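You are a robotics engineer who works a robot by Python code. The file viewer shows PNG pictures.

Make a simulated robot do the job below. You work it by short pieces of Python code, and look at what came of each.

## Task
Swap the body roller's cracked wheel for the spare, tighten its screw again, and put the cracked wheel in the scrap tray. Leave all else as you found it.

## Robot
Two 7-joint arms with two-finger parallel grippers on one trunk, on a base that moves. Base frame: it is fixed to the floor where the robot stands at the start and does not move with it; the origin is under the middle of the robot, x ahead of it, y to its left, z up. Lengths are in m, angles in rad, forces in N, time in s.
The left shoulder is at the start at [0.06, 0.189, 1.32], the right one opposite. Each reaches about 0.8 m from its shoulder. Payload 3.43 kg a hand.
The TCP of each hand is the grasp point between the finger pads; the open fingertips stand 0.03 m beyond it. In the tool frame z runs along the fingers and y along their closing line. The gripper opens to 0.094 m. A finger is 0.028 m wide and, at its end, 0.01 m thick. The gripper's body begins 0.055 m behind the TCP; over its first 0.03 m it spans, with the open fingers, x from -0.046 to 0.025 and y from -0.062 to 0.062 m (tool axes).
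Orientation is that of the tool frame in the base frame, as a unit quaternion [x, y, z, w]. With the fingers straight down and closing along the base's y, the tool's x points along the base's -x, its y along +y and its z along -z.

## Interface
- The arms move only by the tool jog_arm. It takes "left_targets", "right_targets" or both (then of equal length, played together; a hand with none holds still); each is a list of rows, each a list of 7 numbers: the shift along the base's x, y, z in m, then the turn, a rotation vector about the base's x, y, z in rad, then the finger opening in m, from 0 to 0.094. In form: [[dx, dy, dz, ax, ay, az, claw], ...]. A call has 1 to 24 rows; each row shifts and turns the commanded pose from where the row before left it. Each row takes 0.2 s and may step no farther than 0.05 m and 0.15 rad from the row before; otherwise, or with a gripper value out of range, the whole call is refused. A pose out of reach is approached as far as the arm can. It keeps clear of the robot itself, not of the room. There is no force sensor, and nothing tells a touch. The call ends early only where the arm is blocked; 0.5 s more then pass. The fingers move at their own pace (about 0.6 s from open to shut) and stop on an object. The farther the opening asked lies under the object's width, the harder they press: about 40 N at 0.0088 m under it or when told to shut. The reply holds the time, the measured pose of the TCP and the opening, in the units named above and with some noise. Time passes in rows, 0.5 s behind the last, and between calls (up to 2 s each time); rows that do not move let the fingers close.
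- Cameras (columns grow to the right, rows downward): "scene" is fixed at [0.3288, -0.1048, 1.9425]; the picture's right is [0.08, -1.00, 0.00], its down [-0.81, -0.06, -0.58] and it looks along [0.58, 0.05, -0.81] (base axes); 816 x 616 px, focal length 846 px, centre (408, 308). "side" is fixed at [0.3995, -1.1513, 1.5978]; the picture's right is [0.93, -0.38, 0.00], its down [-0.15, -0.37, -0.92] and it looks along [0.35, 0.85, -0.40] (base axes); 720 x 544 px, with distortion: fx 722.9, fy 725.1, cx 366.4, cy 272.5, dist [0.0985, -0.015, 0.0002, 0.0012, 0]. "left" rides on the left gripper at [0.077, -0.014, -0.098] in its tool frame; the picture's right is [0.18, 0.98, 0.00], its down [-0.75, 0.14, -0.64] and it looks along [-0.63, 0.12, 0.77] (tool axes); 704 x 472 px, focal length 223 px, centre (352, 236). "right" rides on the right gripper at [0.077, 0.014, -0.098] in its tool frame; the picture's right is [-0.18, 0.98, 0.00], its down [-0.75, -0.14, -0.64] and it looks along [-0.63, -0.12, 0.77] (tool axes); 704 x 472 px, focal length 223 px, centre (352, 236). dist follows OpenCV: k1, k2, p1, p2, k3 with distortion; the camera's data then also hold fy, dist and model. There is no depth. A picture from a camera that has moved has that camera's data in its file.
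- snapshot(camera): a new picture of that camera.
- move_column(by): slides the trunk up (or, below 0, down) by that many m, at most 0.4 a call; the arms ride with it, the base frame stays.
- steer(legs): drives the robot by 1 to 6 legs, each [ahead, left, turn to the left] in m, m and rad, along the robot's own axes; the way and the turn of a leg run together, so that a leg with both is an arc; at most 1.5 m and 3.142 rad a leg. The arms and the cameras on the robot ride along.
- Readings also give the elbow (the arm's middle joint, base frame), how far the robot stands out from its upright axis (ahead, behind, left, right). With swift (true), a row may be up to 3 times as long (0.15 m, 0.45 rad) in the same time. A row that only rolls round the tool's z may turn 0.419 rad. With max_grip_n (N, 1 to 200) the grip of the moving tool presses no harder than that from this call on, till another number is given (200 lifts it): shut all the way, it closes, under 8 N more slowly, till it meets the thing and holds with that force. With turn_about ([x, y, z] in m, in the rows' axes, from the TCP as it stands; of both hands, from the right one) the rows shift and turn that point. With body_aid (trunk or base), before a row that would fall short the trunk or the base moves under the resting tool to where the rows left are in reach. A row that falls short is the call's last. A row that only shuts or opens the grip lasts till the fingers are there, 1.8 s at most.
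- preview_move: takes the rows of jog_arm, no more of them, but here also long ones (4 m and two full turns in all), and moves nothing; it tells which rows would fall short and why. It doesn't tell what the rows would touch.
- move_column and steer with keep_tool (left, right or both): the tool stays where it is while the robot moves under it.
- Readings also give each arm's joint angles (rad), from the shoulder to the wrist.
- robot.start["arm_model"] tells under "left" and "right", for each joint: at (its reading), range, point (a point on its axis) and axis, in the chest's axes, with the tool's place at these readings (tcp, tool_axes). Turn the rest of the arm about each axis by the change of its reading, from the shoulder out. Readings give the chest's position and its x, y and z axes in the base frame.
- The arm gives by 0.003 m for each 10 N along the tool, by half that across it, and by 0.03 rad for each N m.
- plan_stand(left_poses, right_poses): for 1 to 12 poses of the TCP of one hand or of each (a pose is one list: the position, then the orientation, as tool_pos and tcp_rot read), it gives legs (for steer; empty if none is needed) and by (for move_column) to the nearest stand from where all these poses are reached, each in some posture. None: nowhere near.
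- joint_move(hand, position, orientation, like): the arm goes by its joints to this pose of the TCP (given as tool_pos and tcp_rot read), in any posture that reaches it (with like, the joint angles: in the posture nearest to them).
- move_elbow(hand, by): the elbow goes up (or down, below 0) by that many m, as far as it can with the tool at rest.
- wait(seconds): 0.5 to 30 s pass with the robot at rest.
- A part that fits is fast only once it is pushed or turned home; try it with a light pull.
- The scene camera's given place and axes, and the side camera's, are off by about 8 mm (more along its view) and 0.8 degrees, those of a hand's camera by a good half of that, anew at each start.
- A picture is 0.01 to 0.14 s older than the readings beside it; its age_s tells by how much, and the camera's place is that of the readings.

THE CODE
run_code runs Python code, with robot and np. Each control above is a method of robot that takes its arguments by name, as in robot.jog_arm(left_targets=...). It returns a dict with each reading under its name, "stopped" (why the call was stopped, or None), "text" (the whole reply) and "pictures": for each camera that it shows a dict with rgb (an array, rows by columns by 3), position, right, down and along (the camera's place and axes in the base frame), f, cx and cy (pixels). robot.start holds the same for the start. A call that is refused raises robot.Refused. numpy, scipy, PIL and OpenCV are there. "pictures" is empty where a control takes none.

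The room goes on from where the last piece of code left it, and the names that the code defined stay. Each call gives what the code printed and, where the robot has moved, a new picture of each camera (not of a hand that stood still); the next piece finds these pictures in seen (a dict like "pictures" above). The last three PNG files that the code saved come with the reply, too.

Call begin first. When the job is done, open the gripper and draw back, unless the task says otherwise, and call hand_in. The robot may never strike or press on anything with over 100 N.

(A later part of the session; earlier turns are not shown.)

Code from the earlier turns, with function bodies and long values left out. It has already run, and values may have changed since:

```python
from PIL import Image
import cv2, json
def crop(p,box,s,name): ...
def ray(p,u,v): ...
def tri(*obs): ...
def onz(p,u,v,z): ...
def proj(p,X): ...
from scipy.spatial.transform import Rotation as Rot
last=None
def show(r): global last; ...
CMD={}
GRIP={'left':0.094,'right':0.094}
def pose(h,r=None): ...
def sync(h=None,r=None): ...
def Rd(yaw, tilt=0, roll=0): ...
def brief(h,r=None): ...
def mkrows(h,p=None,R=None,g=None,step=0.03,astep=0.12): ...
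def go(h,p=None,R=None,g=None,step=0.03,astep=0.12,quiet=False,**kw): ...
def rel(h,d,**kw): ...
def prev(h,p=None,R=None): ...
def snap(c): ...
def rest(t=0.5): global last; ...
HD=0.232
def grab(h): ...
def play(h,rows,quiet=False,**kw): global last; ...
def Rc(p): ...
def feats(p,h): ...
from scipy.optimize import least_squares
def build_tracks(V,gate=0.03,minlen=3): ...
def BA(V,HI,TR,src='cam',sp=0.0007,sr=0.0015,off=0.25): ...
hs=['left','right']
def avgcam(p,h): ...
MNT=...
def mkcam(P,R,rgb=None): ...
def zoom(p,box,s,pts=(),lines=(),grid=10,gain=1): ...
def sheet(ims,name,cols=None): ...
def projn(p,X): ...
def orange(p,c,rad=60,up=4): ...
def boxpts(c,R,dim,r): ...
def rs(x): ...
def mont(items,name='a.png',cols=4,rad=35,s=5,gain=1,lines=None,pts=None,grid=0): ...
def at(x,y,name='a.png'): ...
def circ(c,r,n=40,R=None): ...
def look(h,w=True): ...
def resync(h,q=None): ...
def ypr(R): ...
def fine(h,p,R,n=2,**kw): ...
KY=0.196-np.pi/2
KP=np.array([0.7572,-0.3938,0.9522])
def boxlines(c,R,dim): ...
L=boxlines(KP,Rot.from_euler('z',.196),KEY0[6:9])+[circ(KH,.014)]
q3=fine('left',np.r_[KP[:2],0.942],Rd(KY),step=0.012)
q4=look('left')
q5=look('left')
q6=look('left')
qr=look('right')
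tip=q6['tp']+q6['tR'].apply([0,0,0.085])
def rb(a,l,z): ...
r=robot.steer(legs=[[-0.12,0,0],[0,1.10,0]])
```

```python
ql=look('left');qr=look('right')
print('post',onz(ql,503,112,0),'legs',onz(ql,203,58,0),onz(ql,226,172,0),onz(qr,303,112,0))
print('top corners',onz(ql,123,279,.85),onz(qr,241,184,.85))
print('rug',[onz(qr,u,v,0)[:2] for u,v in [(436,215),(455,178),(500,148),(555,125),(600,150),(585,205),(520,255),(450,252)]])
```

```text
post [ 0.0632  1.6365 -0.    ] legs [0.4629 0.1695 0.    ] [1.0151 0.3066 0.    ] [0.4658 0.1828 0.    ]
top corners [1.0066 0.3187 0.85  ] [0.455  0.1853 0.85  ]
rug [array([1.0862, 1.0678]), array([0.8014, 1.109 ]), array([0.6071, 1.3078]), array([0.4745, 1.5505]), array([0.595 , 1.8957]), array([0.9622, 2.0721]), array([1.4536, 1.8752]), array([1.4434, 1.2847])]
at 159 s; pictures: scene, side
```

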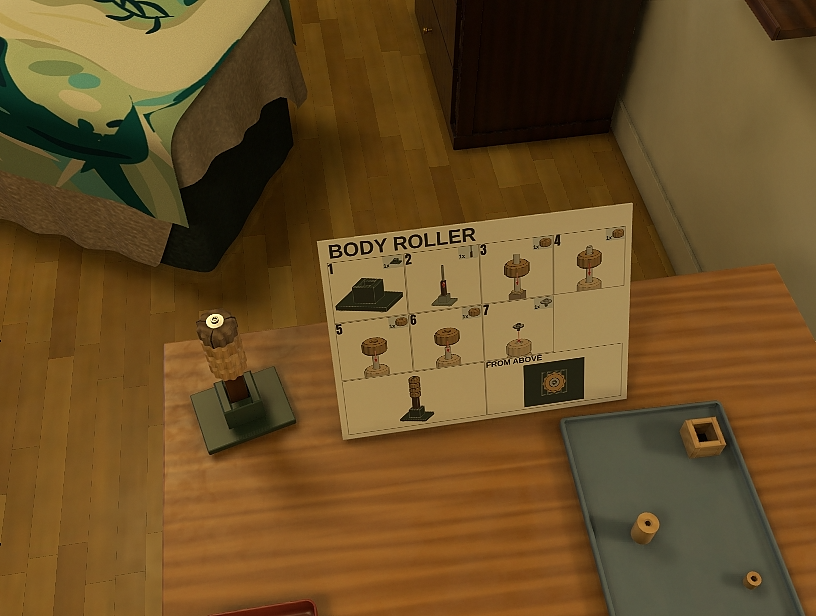

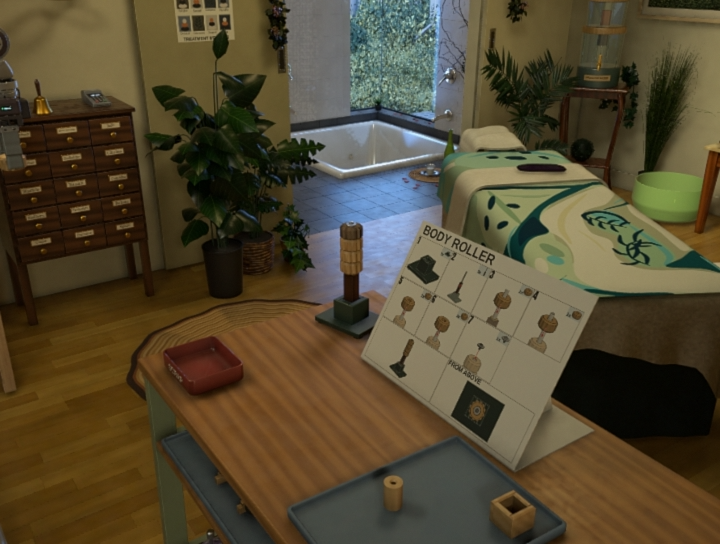

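```python
def toleg(x,y):
    X,Y,h=last['robot x, y, heading'];d=np.array([x-X,y-Y]);return float(d@[np.cos(h),np.sin(h)]),float(d@[-np.sin(h),np.cos(h)])
H2=0.237-np.pi/2
r=robot.steer(legs=[[0,0,H2-last['robot x, y, heading'][2]]]);show(r)
a,l=toleg(0.755,0.71);r=robot.steer(legs=[[a,l,0]]);show(r)
a,l=toleg(0.78,0.607);r=robot.steer(legs=[[a,l,H2-last['robot x, y, heading'][2]]]);show(r);rest();sync()
```

```text
{'stopped': None, 'time_s': 163.1, 'left_tool_pos': [0.1516, 0.1924, 1.2376], 'left_tcp_rot': [0.625, 0.781, 0.001, 0.003], 'left_gripper_width': 0.0214, 'left_joint angles': [0.003, 0.222, 0.127, 2.011, -0.005, 0.775, 0.0], 'right_tool_pos': [-0.2231, 0.1274, 1.2211], 'right_tcp_rot': [0.623, 0.783, 0.002, -0.002], 'right_gripper_width': 0.0488, 'right_joint angles': [0.002, 0.185, 0.182, 2.073, 0.002, 0.705, -0.005], 'trunk travel left (down, up)': [-0.892, 0.098], 'robot x, y, heading': [-0.1212, 0.5402, -1.345]}
{'stopped': None, 'time_s': 168.0, 'left_tool_pos': [1.0233, 0.3556, 1.2381], 'left_tcp_rot': [0.626, 0.78, 0.0, 0.003], 'left_gripper_width': 0.0214, 'left_joint angles': [0.003, 0.222, 0.127, 2.011, -0.005, 0.775, 0.0], 'right_tool_pos': [0.6496, 0.2928, 1.2212], 'right_tcp_rot': [0.624, 0.781, 0.002, -0.002], 'right_gripper_width': 0.0488, 'right_joint angles': [0.002, 0.185, 0.182, 2.072, 0.002, 0.707, -0.005], 'trunk travel left (down, up)': [-0.892, 0.098], 'robot x, y, heading': [0.7536, 0.7053, -1.35]}
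{'stopped': None, 'time_s': 169.9, 'left_tool_pos': [1.058, 0.2643, 1.24], 'left_tcp_rot': [0.619, 0.786, 0.0, 0.004], 'left_gripper_width': 0.0214, 'left_joint angles': [0.003, 0.218, 0.127, 2.016, -0.005, 0.773, -0.002], 'right_tool_pos': [0.6851, 0.193, 1.2212], 'right_tcp_rot': [0.617, 0.787, 0.002, 0.0], 'right_gripper_width': 0.0488, 'right_joint angles': [0.002, 0.182, 0.182, 2.077, 0.002, 0.705, -0.005], 'trunk travel left (down, up)': [-0.892, 0.098], 'robot x, y, heading': [0.7779, 0.6078, -1.338]}
at 170 s; pictures: scene, right, left, side
```

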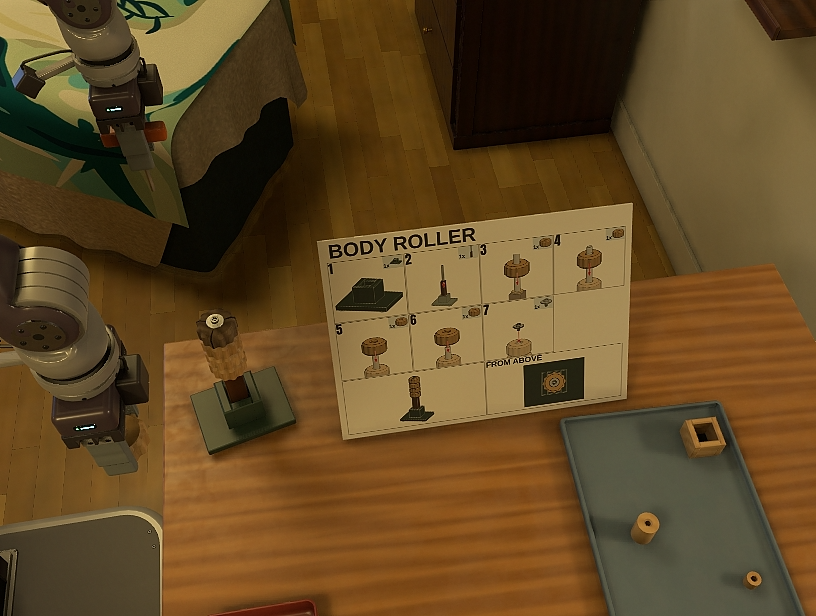

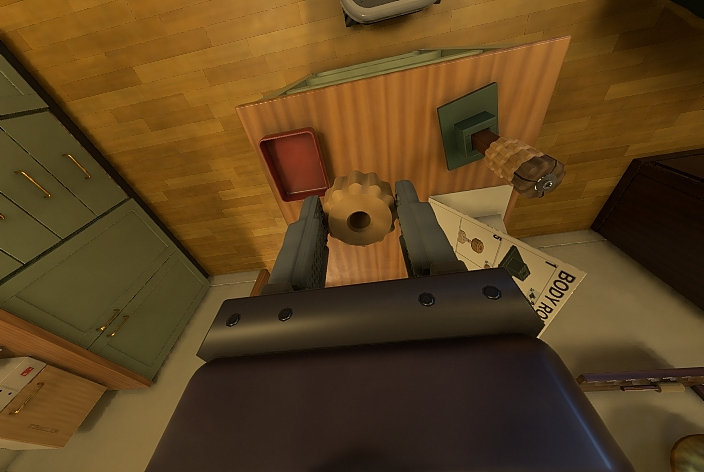

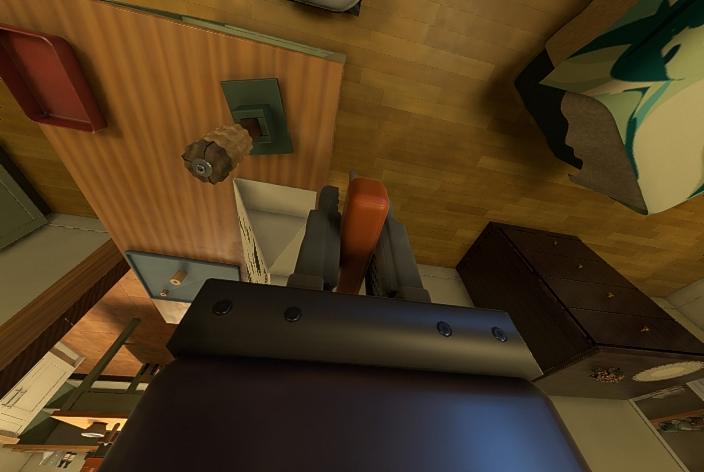

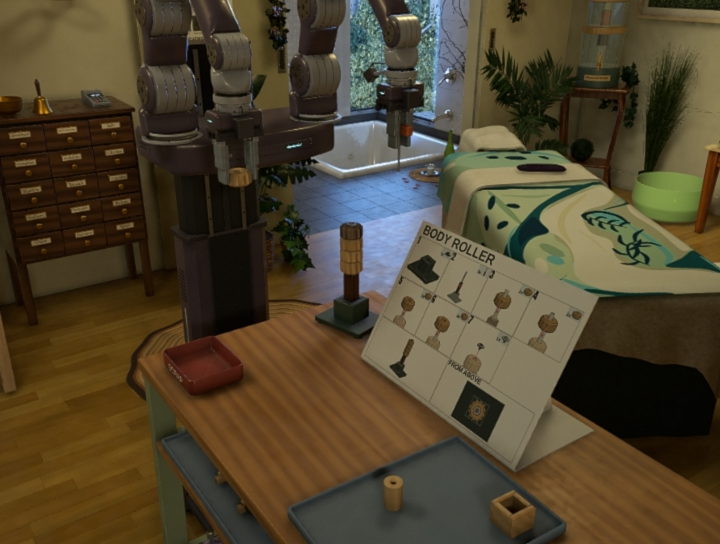

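```python
H2=-1.338
PARK=np.array([0.735,0.10])
go('right',np.r_[PARK,1.12],Rd(H2));qa=look('right')
go('right',np.r_[PARK,0.95],Rd(H2))
qb=fine('right',np.r_[PARK,0.905],Rd(H2),step=0.015)
qc=go('right',np.r_[PARK,0.8905],step=0.005);qc=look('right')
go('right',np.r_[PARK,0.8865],step=0.002);qd=look('right');print(qc['tp'],qd['tp'])
mont([(q,(357,205)) for q in (qb,qc,qd)],'a.png',3,60,4)
```

```text
right t 172.0 p [0.735  0.1005 1.1243] err mm [0.  0.5 4.3] rot err [-0.003  0.002  0.008] w 0.0488 j [-0.068, 0.627, 0.208, 1.684, -0.005, 0.618, 0.07] 
right t 174.2 p [0.7347 0.1024 0.9529] err mm [-0.3  2.4  2.9] rot err [-0.003  0.002  0.008] w 0.0488 j [-0.066, 1.023, 0.328, 1.461, -0.01, 0.325, 0.073] 
right at [0.7337 0.0994 0.9048] err [-1.3 -0.6 -0.2] yaw,lean [-1.3402  0.0051 -0.0015]
right t 178.8 p [0.7361 0.0995 0.8896] err mm [ 1.1 -0.5 -0.9] rot err [ 0.001 -0.006 -0.005] w 0.0488 j [-0.061, 1.216, 0.321, 1.302, 0.017, 0.298, 0.051] 
right t 180.0 p [0.7347 0.0998 0.8876] err mm [-0.3 -0.2  1.1] rot err [ 0.001 -0.006 -0.005] w 0.0488 j [-0.063, 1.229, 0.321, 1.293, 0.016, 0.297, 0.054] 
[0.7346 0.0999 0.8898] [0.7351 0.0999 0.8868]
at 181 s; pictures: scene, right, side, a.png
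```

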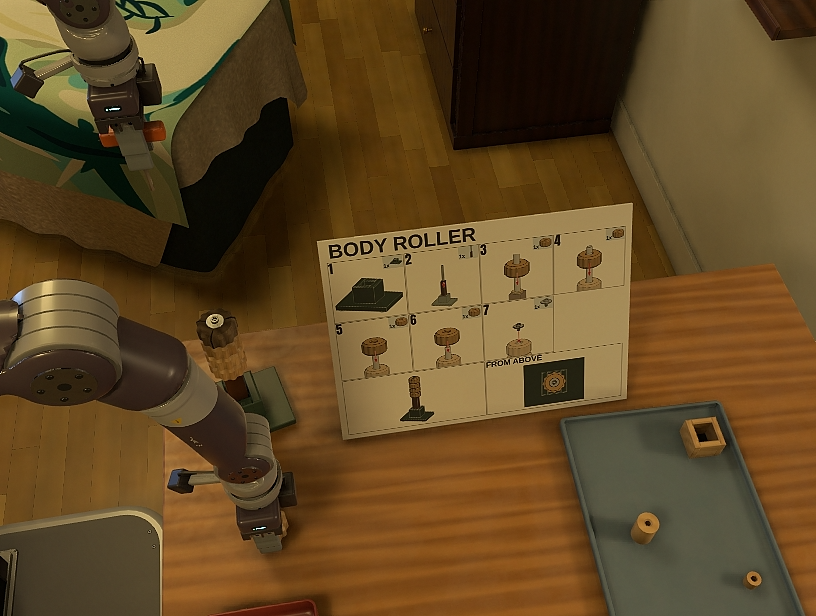

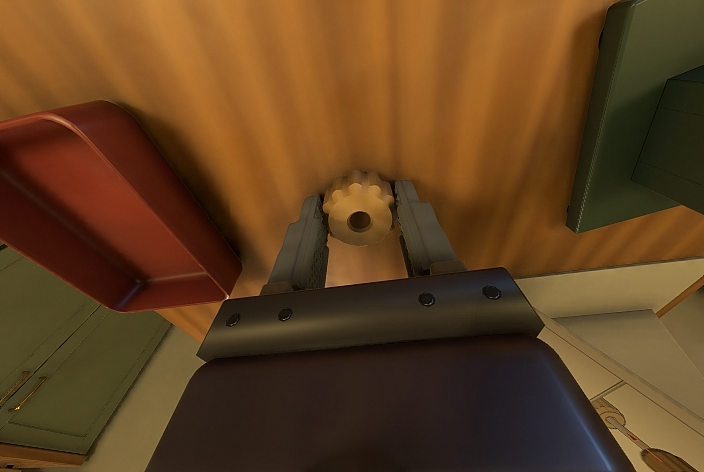

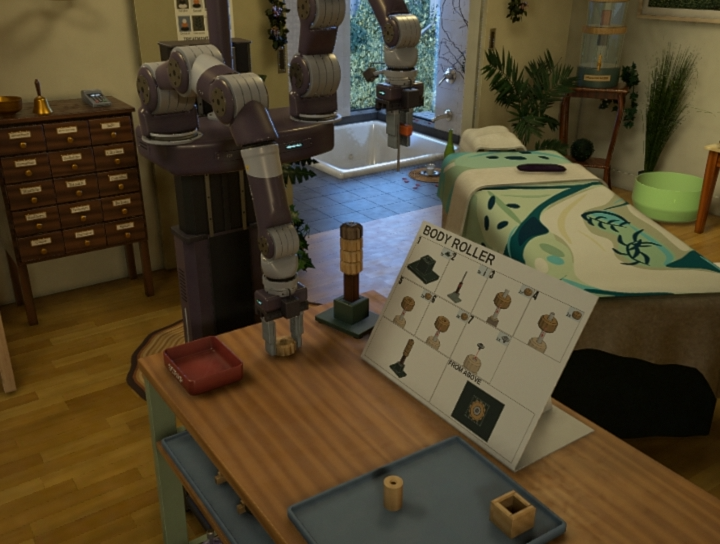

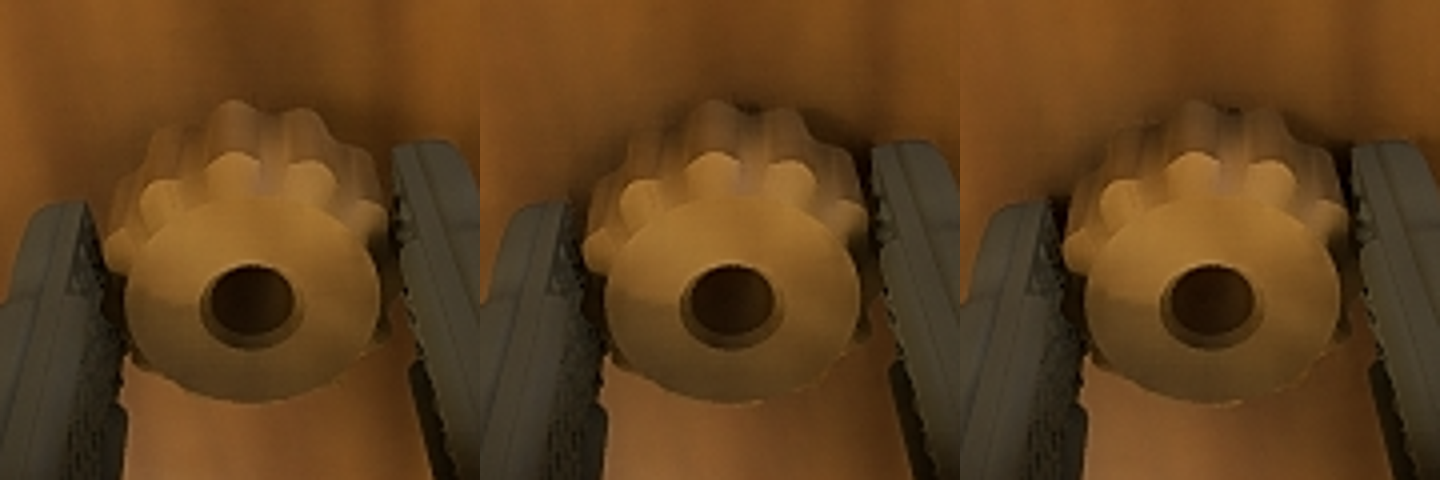

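```python
go('right',g=0.056);qe=look('right')
go('right',g=0.075)
rel('right',[0,0,0.05],step=0.02);qf=look('right')
go('right',np.r_[PARK,1.16],g=0.094)
RV=[]
SC=np.array([0.908,0.175,1.08])
go('left',[1.12,0.33,1.24])
for yaw,z in [(0,1.15),(0.8,1.14),(1.6,1.14),(-0.8,1.14),(-1.6,1.14)]:
    go('right',[SC[0],SC[1],z],Rd(H2+yaw));RV.append(look('right'))
mont([(q,(357,205)) for q in (qd,qe,qf)],'b.png',3,60,4)
mont([(q,SC) for q in RV],'a.png',3,40,6,gain=1.3)
```

```text
right t 181.1 p [0.7341 0.1    0.887 ] err mm [-0.9  0.   0.5] rot err [ 0.003 -0.005 -0.005] w 0.0561 j [-0.061, 1.227, 0.321, 1.293, 0.017, 0.298, 0.051] 
right t 182.2 p [0.7345 0.1    0.8871] err mm [-0.5  0.   0.6] rot err [ 0.003 -0.005 -0.005] w 0.0751 j [-0.061, 1.229, 0.321, 1.293, 0.017, 0.3, 0.051] 
right t 183.2 p [0.734  0.1005 0.9365] err mm [-1.   0.5 -0. ] rot err [ 0.003 -0.005 -0.005] w 0.0751 j [-0.059, 1.072, 0.333, 1.408, 0.016, 0.326, 0.051] 
right t 186.4 p [0.7368 0.1002 1.159 ] err mm [ 1.8  0.2 -1. ] rot err [ 0.006 -0.005 -0.005] w 0.0942 j [-0.066, 0.552, 0.213, 1.655, 0.007, 0.724, 0.066] 
left t 187.8 p [1.1204 0.3316 1.2418] err mm [0.4 1.6 1.8] rot err [-0.003 -0.    -0.   ] w 0.0214 j [0.264, 0.091, 0.155, 2.155, -0.002, 0.735, -0.264] 
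right t 190.3 p [0.9078 0.1747 1.1504] err mm [-0.2 -0.3  0.4] rot err [ 0.005 -0.004 -0.005] w 0.0942 j [-0.494, 0.621, 0.209, 1.559, 0.009, 0.752, 0.496] 
right t 192.6 p [0.909  0.1746 1.1417] err mm [ 1.  -0.4  1.7] rot err [ 0.01  -0.001  0.003] w 0.0942 j [-0.496, 0.637, 0.225, 1.545, 0.007, 0.738, -0.307] 
right t 195.0 p [0.9083 0.1735 1.1401] err mm [ 0.3 -1.5  0.1] rot err [0.005 0.005 0.005] w 0.0942 j [-0.496, 0.632, 0.234, 1.539, 0.002, 0.742, -1.103] 
right t 199.8 p [0.9085 0.1733 1.1397] err mm [ 0.5 -1.7 -0.3] rot err [ 0.002 -0.004 -0.007] w 0.0942 j [-0.494, 0.616, 0.26, 1.531, 0.009, 0.731, 1.299] 
right t 202.1 p [0.9081 0.1735 1.1396] err mm [ 0.1 -1.5 -0.4] rot err [-0.006 -0.005 -0.005] w 0.0942 j [-0.497, 0.613, 0.262, 1.532, 0.0, 0.724, 2.105]
at 203 s; pictures: scene, right, left, side, b.png, a.png
```

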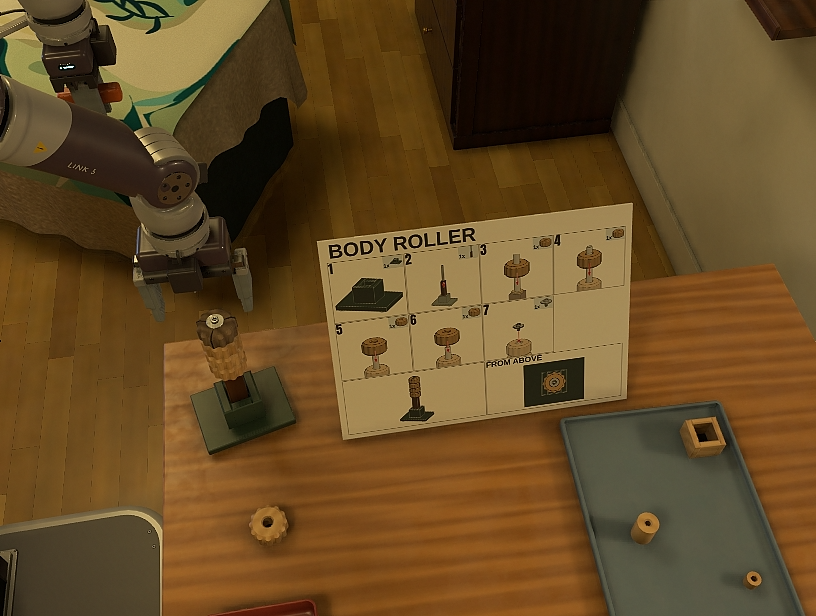

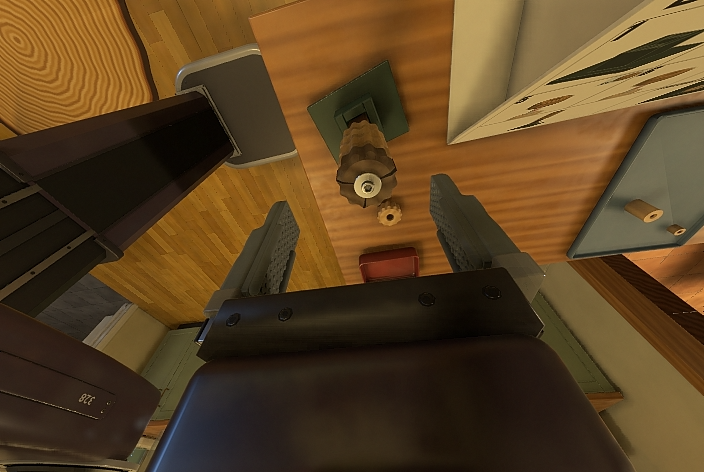

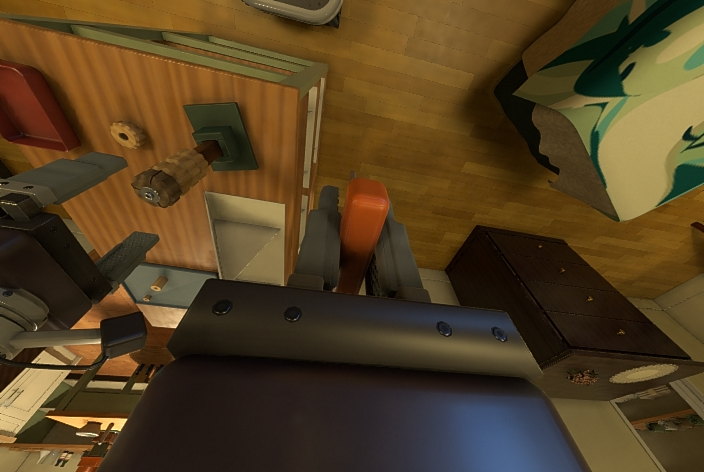

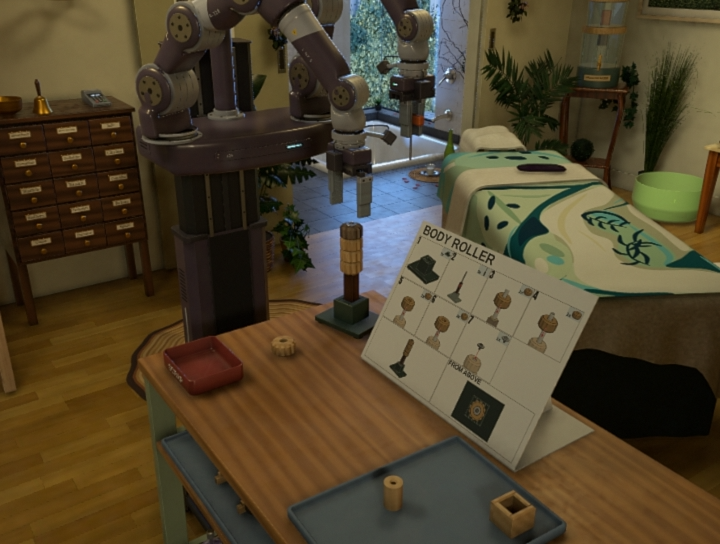

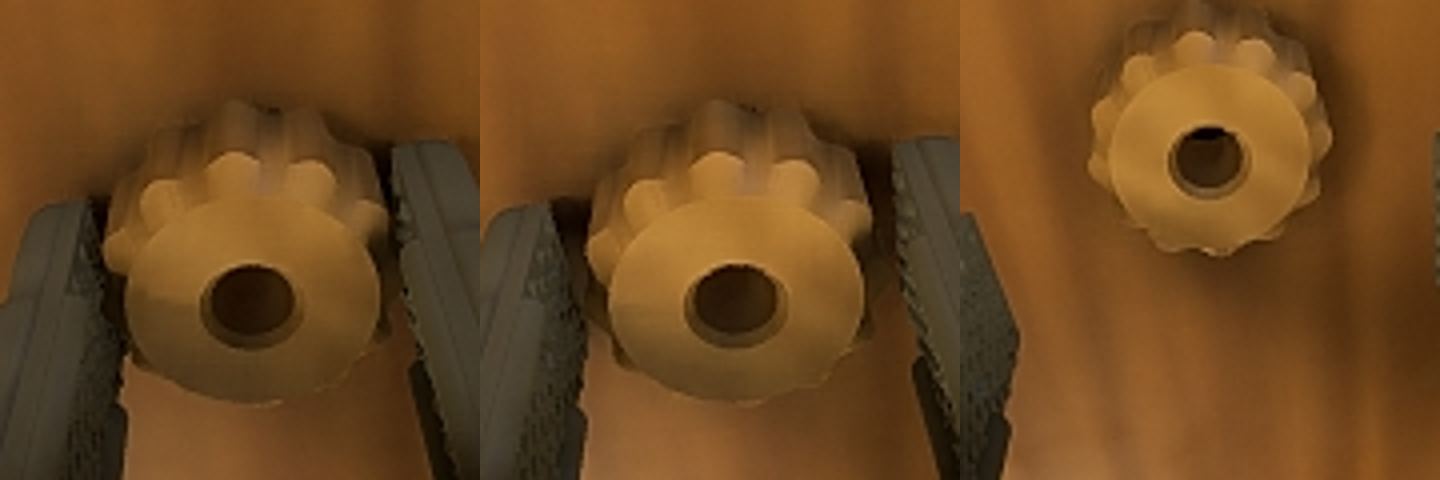

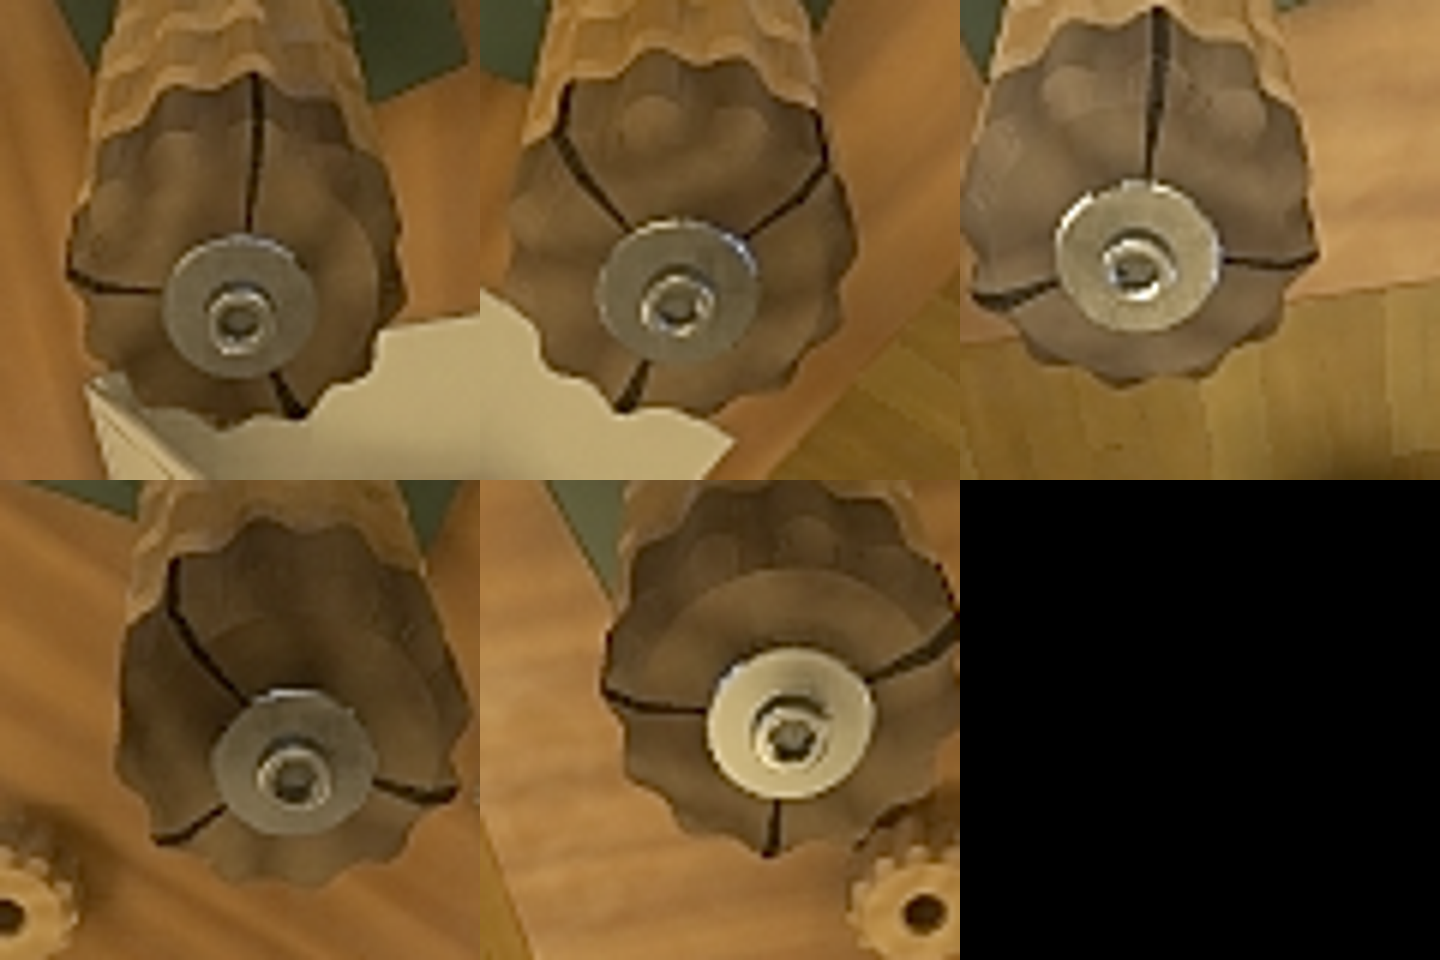

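```python
SOCK,e=tri(*[at(x,y) for x,y in [(241,320),(678,305),(1137,270),(294,776),(790,740)]]);print(SOCK,e)
WASH,e=tri(*[at(x,y) for x,y in [(239,307),(679,293),(1139,258),(293,764),(791,726)]]);print(WASH,e)
R=Rd(H2-1.6)
off=R.apply(MNT['right'][0]);print(off)
go('right',np.r_[SOCK[:2]-off[:2],1.14],R)
go('right',np.r_[SOCK[:2]-off[:2],1.09],R);c1=look('right')
go('right',np.r_[SOCK[:2]-off[:2],1.055],R,step=0.015);c2=look('right')
def topdown(p,c,half=0.014,n=560):
    g=np.linspace(-half,half,n);X,Y=np.meshgrid(g,-g);W=np.stack([c[0]+X,c[1]+Y,c[2]+0*X],-1)
    uv=projn(p,W)-0.5
    return Image.fromarray(cv2.remap(p['rgb'],uv[...,0].astype('f4'),uv[...,1].astype('f4'),cv2.INTER_CUBIC))
sheet([topdown(c1,SOCK),topdown(c2,SOCK)],'b.png')
```

```text
[0.9089 0.1665 1.0863] [0.0004, 0.0003, 0.0005, 0.0004, 0.0001]
[0.9089 0.1665 1.0828] [0.0007, 0.0002, 0.0006, 0.0004, 0.0005]
[0.0831 0.0058 0.1026]
right t 203.7 p [0.8258 0.1589 1.1404] err mm [ 0.  -1.8  0.4] rot err [-0.006 -0.005 -0.001] w 0.0942 j [-0.321, 0.506, 0.307, 1.693, 0.003, 0.628, 1.922] 
right t 204.6 p [0.8261 0.1597 1.0906] err mm [ 0.3 -1.   0.6] rot err [-0.004 -0.004 -0.001] w 0.0942 j [-0.321, 0.604, 0.346, 1.674, 0.002, 0.511, 1.925] 
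right t 206.0 p [0.8261 0.1584 1.0542] err mm [ 0.3 -2.3 -0.8] rot err [-0.006 -0.005 -0.001] w 0.0942 j [-0.321, 0.686, 0.377, 1.634, 0.003, 0.438, 1.923]
at 207 s; pictures: scene, right, side, b.png
```

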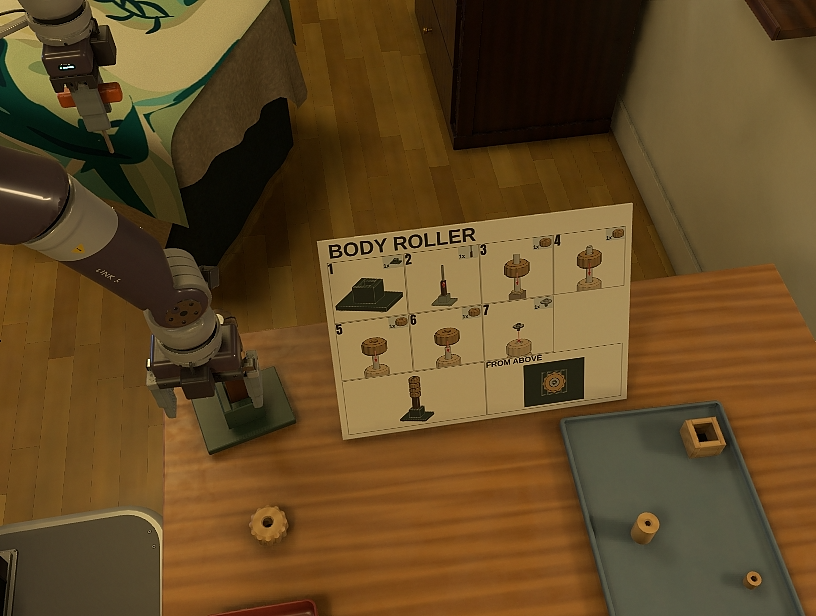

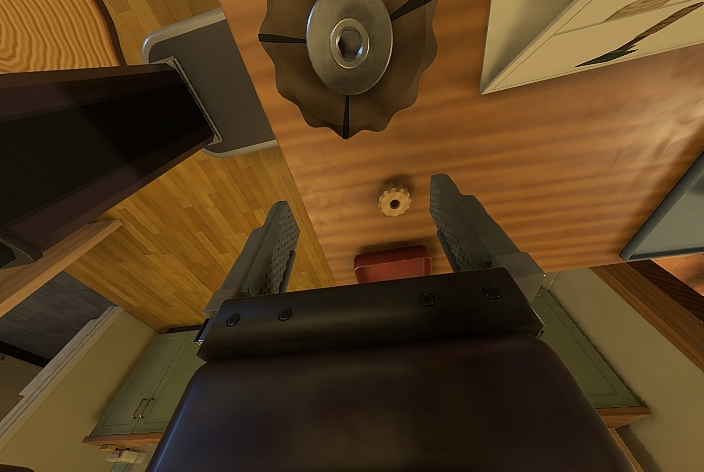

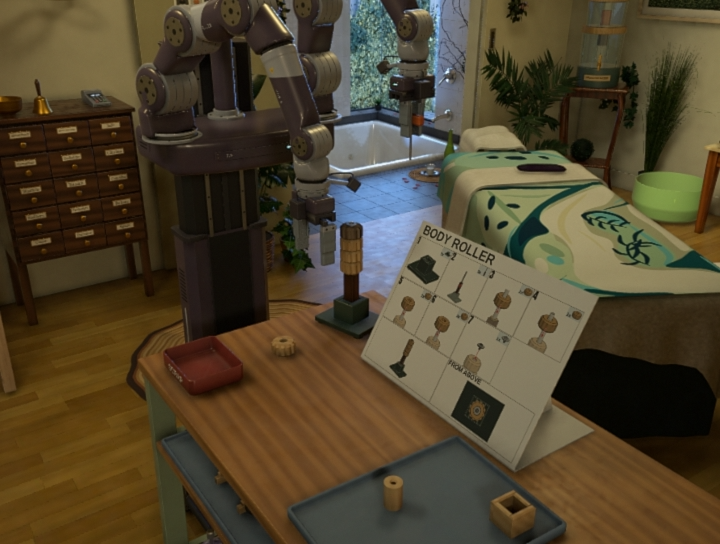

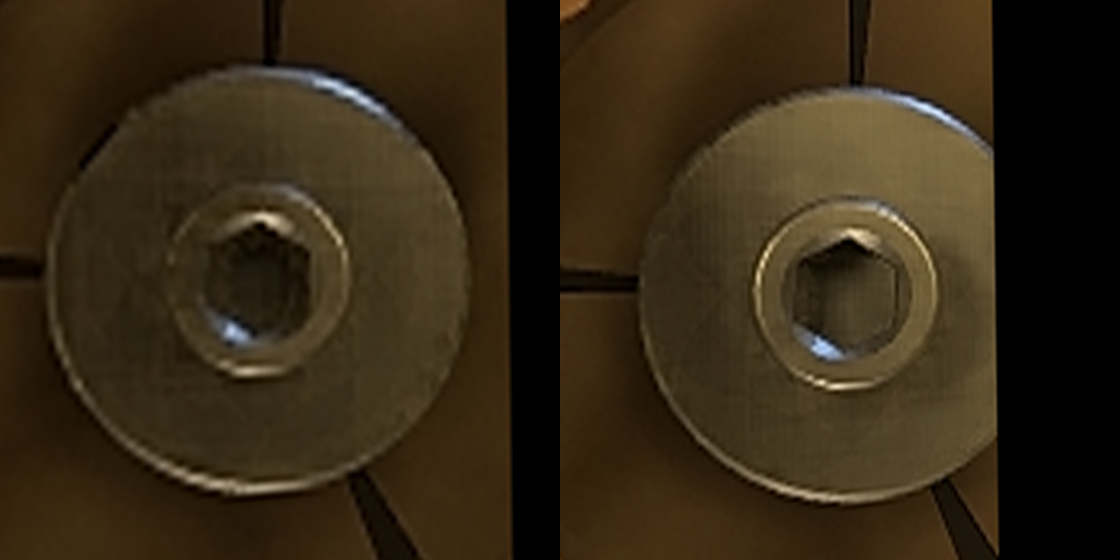

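```python
SOCK=np.array([0.9088,0.1663,1.0863])
go('right',CMD['right'][0]+[0,0,0.09])
go('right',[0.77,0.17,1.14],Rd(-1.07))
AY=-1.07;AD=np.array([np.cos(AY),np.sin(AY),0])
prev('right',SOCK-0.10*AD+[0,0,-0.03],Rd(AY,1.3))
```

```text
right t 207.7 p [0.8252 0.1587 1.1449] err mm [-0.6 -2.  -0.1] rot err [-0.006 -0.005 -0.001] w 0.0942 j [-0.321, 0.496, 0.3, 1.698, 0.002, 0.639, 1.923] 
right t 211.8 p [0.77   0.1695 1.1391] err mm [ 0.  -0.5 -0.9] rot err [ 0.007 -0.009 -0.001] w 0.0942 j [-0.202, 0.41, 0.351, 1.824, 0.019, 0.559, -0.077] 
right hand would fall short: row 8, 9 (row 8: the arm would meet the robot's body; short by 0.007 m and 0.07 rad; the last pose is in reach with the trunk moved by -0.15 m; with body_aid the robot looks for a place from which the rows are in reach)
at 212 s; pictures: scene, right, side
```

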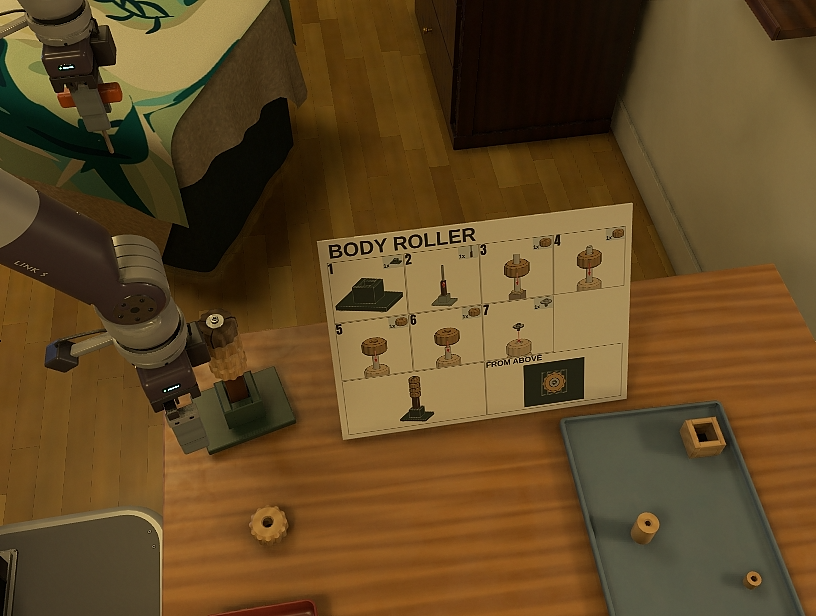

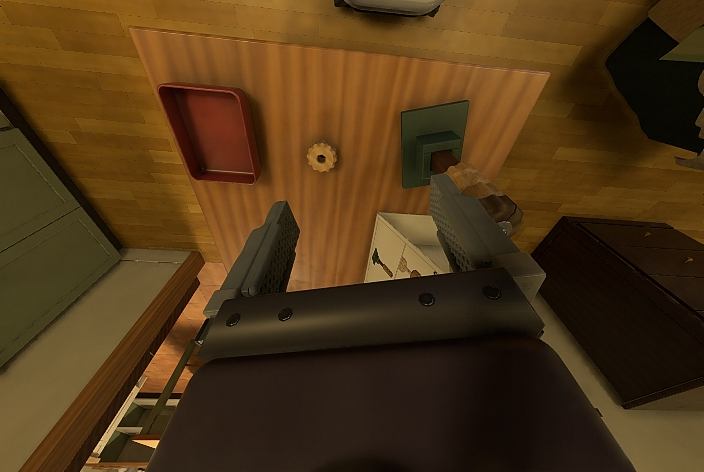

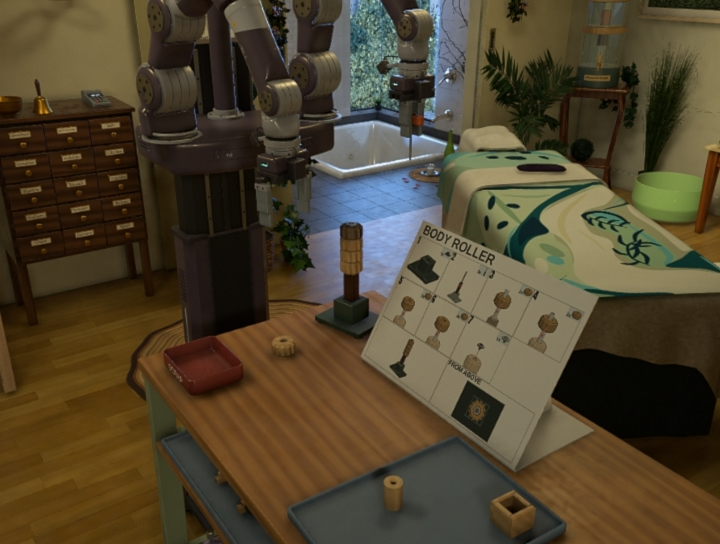

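```python
def Rh(yaw,pitch): return Rd(yaw-np.pi,-(np.pi/2-pitch))
AY=0.50;AD=np.array([np.cos(AY),np.sin(AY),0])
go('right',[0.76,0.12,1.12],Rd(AY-np.pi))
def prevpath(h,poses):
    sv=CMD[h];rows=[]
    for p,R in poses:
        p0,R0=CMD[h];rows.append(list(map(float,np.r_[np.array(p)-p0,(R*R0.inv()).as_rotvec(),GRIP[h]])));CMD[h]=(np.array(p),R)
    CMD[h]=sv;print(robot.preview_move(**{h+'_targets':rows})['text'])
Z=np.array([0,0,1.])
prevpath('right',[(SOCK-0.10*AD-0.02*Z,Rh(AY,0.25)),(SOCK-0.01*AD-0.05*Z,Rh(AY,0.25)),(SOCK-0.07*AD-0.14*Z,Rh(AY,0.2)),(SOCK-0.14*Z,Rh(AY,0.2))])
```

```text
right t 215.0 p [0.7601 0.1203 1.1216] err mm [0.1 0.3 1.6] rot err [ 0.    -0.002 -0.007] w 0.0942 j [-0.136, 0.555, 0.328, 1.651, -0.002, 0.604, 1.45] 
right hand would fall short: row 1, 2, 3, 4 (row 1: joint 6 at its end (1 is at the shoulder); short by 0.041 m and 0.663 rad; another posture of the arm reaches the last pose; with body_aid the robot looks for a place from which the rows are in reach)
at 215 s; pictures: scene, right, side
```

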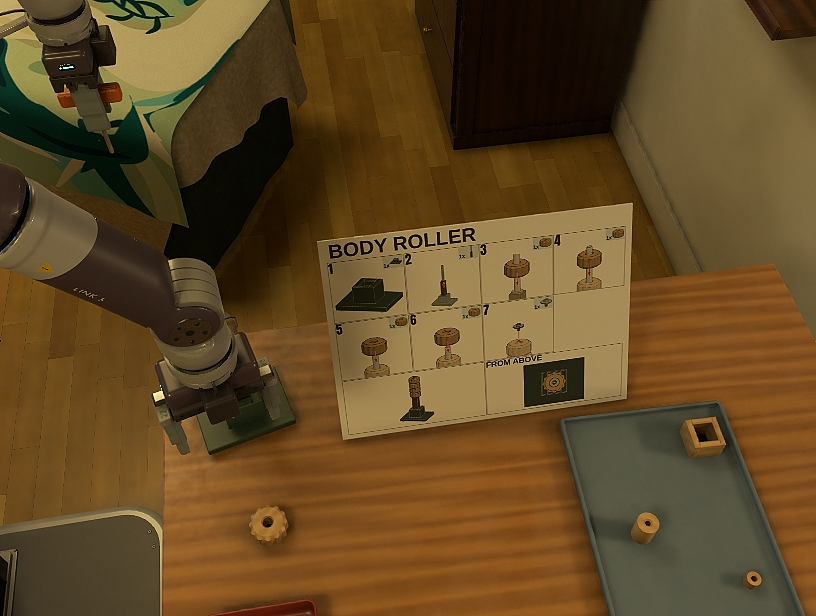

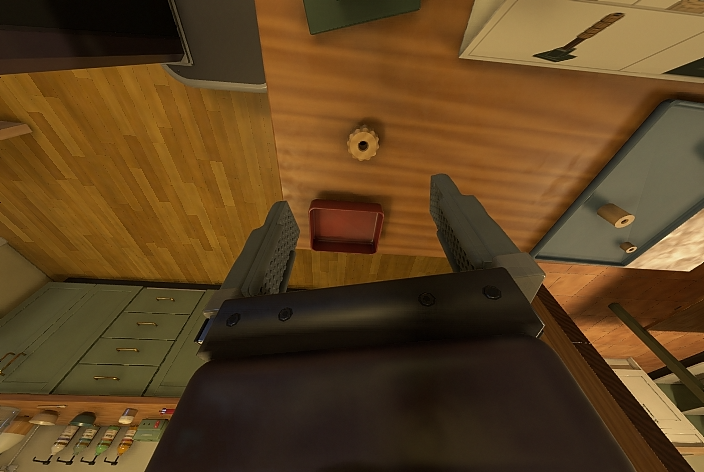

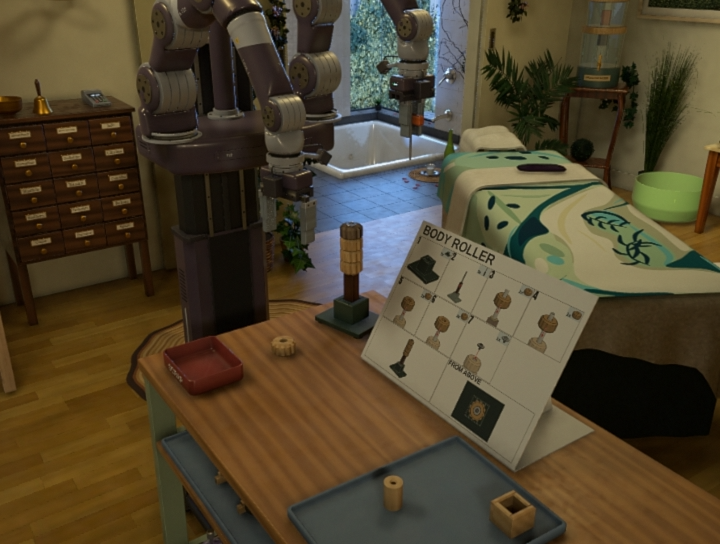

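```python
AM=robot.start['arm_model']
def FK(h,q,r=None,full=False):
    r=r or last;m=AM[h];Rr=np.eye(3);t=np.zeros(3);pts=[]
    for a,p,ax,qq in zip(m['at'],m['point'],m['axis'],q):
        p=np.array(p);pts.append(Rr@p+t);Ri=Rot.from_rotvec(np.array(ax)/np.linalg.norm(ax)*(qq-a)).as_matrix()
        t=t+Rr@(p-Ri@p);Rr=Rr@Ri
    C=np.array(r['chest axes']).T;c=np.array(r['chest position'])
    P=C@(Rr@np.array(m['tcp'])+t)+c;R=Rot.from_matrix(C@Rr@np.array(m['tool_axes']).T)
    return (P,R,np.array(pts)@C.T+c) if full else (P,R)
def IK(h,p,R,q0):
    rg=np.array(AM[h]['range'])
    def f(q):
        P,Rq=FK(h,q);return np.r_[(P-p)*10,(Rq*R.inv()).as_rotvec(),1e-3*(q-q0)]
    s=least_squares(f,np.clip(q0,rg[:,0]+1e-3,rg[:,1]-1e-3),bounds=(rg[:,0],rg[:,1]));return s.x,np.linalg.norm(s.fun[:6])
for h in hs: print(FK(h,last[h+'_joint angles'])[0],pose(h)[0])
for p,R in [(SOCK-0.10*AD-0.02*Z,Rh(AY,0.25)),(SOCK-0.01*AD-0.05*Z,Rh(AY,0.25)),(SOCK-0.07*AD-0.14*Z,Rh(AY,0.2)),(SOCK-0.14*Z,Rh(AY,0.2))]:
    for s5 in (1.5,-1.5): print(IK('right',p,R,np.array([0,.7,.3,1.5,s5,-1.4,0])))
```

```text
[1.1176 0.3339 1.2418] [1.1187 0.3311 1.2405]
[0.7579 0.1213 1.1219] [0.7601 0.1203 1.1216]
(array([ 0.0927,  1.198 , -0.2154,  1.8202,  1.233 ,  0.9599,  0.2902]), np.float64(0.49833073269551725))
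(array([ 0.1568,  1.22  ,  0.4734,  0.8494, -2.0557, -1.5889, -2.6012]), np.float64(2.7942692429561766e-06))
(array([-0.0984,  1.2943, -0.2154,  1.7882,  1.3866,  0.9599,  0.2589]), np.float64(0.4176364646343015))
(array([-0.0251,  1.2044,  0.5846,  0.8594, -1.8972, -1.4606, -2.6606]), np.float64(3.0480195265333027e-06))
(array([ 0.0345,  1.5578, -0.2153,  1.5478,  1.3039,  0.9599,  0.2158]), np.float64(0.4962108510592132))
(array([ 0.1034,  1.8166,  0.1945,  0.4864, -1.9834, -1.6226, -2.546 ]), np.float64(3.257235558268207e-06))
(array([-0.1189,  1.5664, -0.2149,  1.5589,  1.4233,  0.9599,  0.2167]), np.float64(0.45146532234257036))
(array([-0.0416,  1.6755,  0.3576,  0.5718, -1.8624, -1.5099, -2.6187]), np.float64(2.9540207900082334e-06))
at 215 s; pictures: none, as the robot has not moved
```

```python
def jm(h,q,dry=False):
    global last
    q=np.array(q,float);q0=np.array(last[h+'_joint angles'])
    tr=np.array([FK(h,q0+(q-q0)*s)[0] for s in np.linspace(0,1,15)])
    print('min dist to roller axis',np.linalg.norm(tr[:,:2]-SOCK[:2],axis=1).min().round(3),'min z',tr[:,2].min().round(3),'end',tr[-1])
    if dry: return
    P,R=FK(h,q);last=robot.joint_move(hand=h,position=list(map(float,P)),orientation=list(map(float,R.as_quat())),like=list(map(float,q)));sync(h);brief(h)
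go('right',[0.60,0.08,1.12])
jm('right',[0.35,0.7,0.35,1.45,0,0.6,-0.9])
jm('right',[0.35,0.8,0.4,1.35,-0.5,-0.6,-2.2])
jm('right',[0.40,1.0,0.47,1.05,-2.05,-1.55,-2.6])
```

```text
right t 216.7 p [0.5972 0.0771 1.1212] err mm [-2.8 -2.9  1.2] rot err [-0.001 -0.004 -0.003] w 0.0942 j [0.262, 0.59, 0.318, 1.592, 0.005, 0.637, 1.042] 
min dist to roller axis 0.323 min z 1.09 end [0.5563 0.052  1.0897]
right t 218.9 p [0.5556 0.0522 1.0878] err mm [0. 0. 0.] rot err [0. 0. 0.] w 0.0942 j [0.356, 0.705, 0.332, 1.471, 0.007, 0.588, -0.915] 
min dist to roller axis 0.372 min z 1.088 end [ 0.5916 -0.1303  1.167 ]
right t 220.7 p [ 0.5899 -0.1306  1.1676] err mm [0. 0. 0.] rot err [0. 0. 0.] w 0.0942 j [0.356, 0.757, 0.482, 1.297, -0.517, -0.588, -2.187] 
min dist to roller axis 0.209 min z 1.129 end [0.7215 0.0741 1.1291]
right t 222.8 p [0.7203 0.0732 1.1296] err mm [0. 0. 0.] rot err [0. 0. 0.] w 0.0942 j [0.407, 0.998, 0.459, 1.072, -2.053, -1.548, -2.611]
at 223 s; pictures: scene, right, side
```

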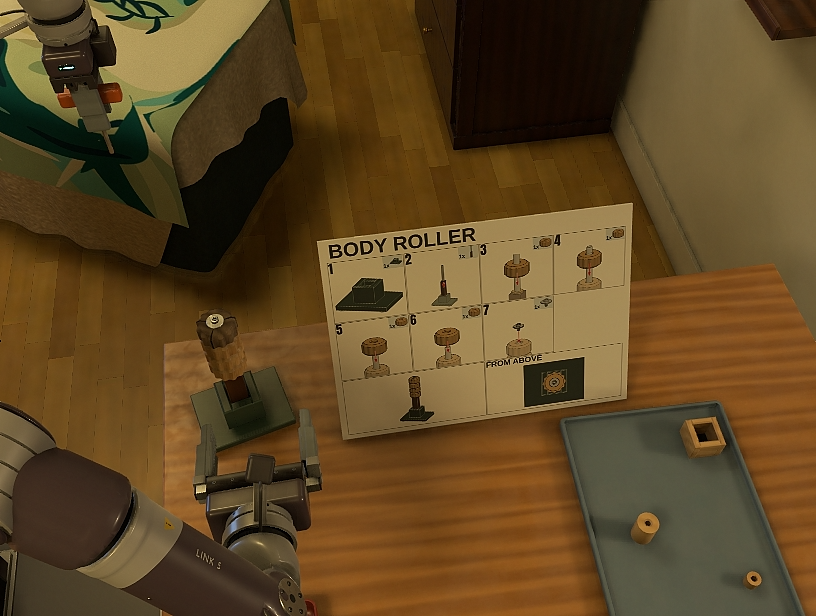

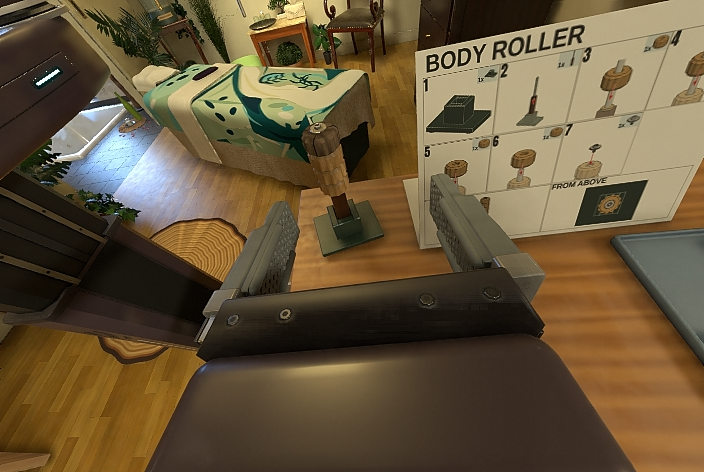

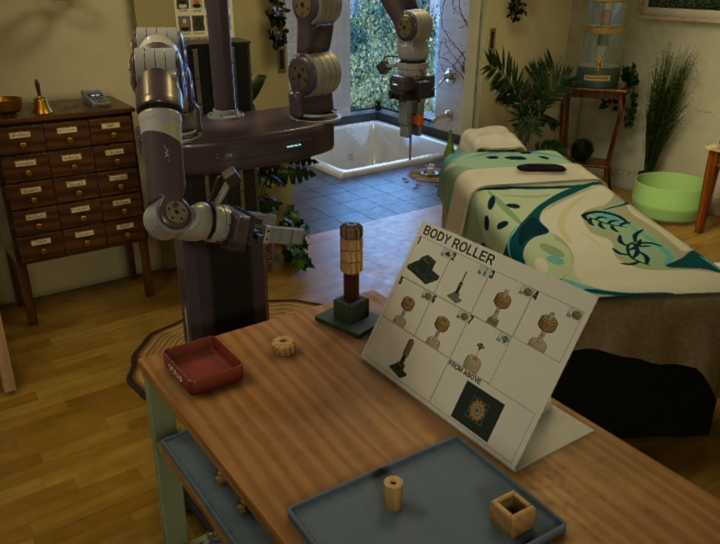

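```python
RO=Rh(AY,0.2)
go('right',SOCK-0.11*AD-0.03*Z,RO);o1=look('right')
go('right',SOCK-0.11*AD-0.12*Z,RO);o2=look('right')
go('right',SOCK-0.075*AD-0.135*Z,RO);o3=look('right')
mont([(o1,SOCK-0.1*Z),(o2,SOCK-0.13*Z),(o3,SOCK-0.14*Z),(RV[0],SOCK-0.16*Z)],'a.png',2,120,3,gain=1.5,lines=[[SOCK,SOCK-0.236*Z]]+[circ(SOCK-z*Z,.025) for z in(0.005,0.109)])
```

```text
right t 224.3 p [0.8116 0.1157 1.0574] err mm [-0.7  2.1  1.1] rot err [ 0.006  0.005 -0.001] w 0.0942 j [0.185, 1.311, 0.398, 0.85, -2.056, -1.639, -2.616] 
right t 225.8 p [0.8122 0.1167 0.966 ] err mm [-0.1  3.1 -0.3] rot err [0.008 0.002 0.001] w 0.0942 j [0.182, 1.754, 0.206, 0.518, -2.047, -1.676, -2.543] 
right t 227.1 p [0.8436 0.1331 0.9495] err mm [ 0.6  2.8 -1.8] rot err [ 0.006  0.003 -0.007] w 0.0942 j [0.115, 1.754, 0.244, 0.532, -1.993, -1.614, -2.571]
at 228 s; pictures: scene, right, side, a.png
```

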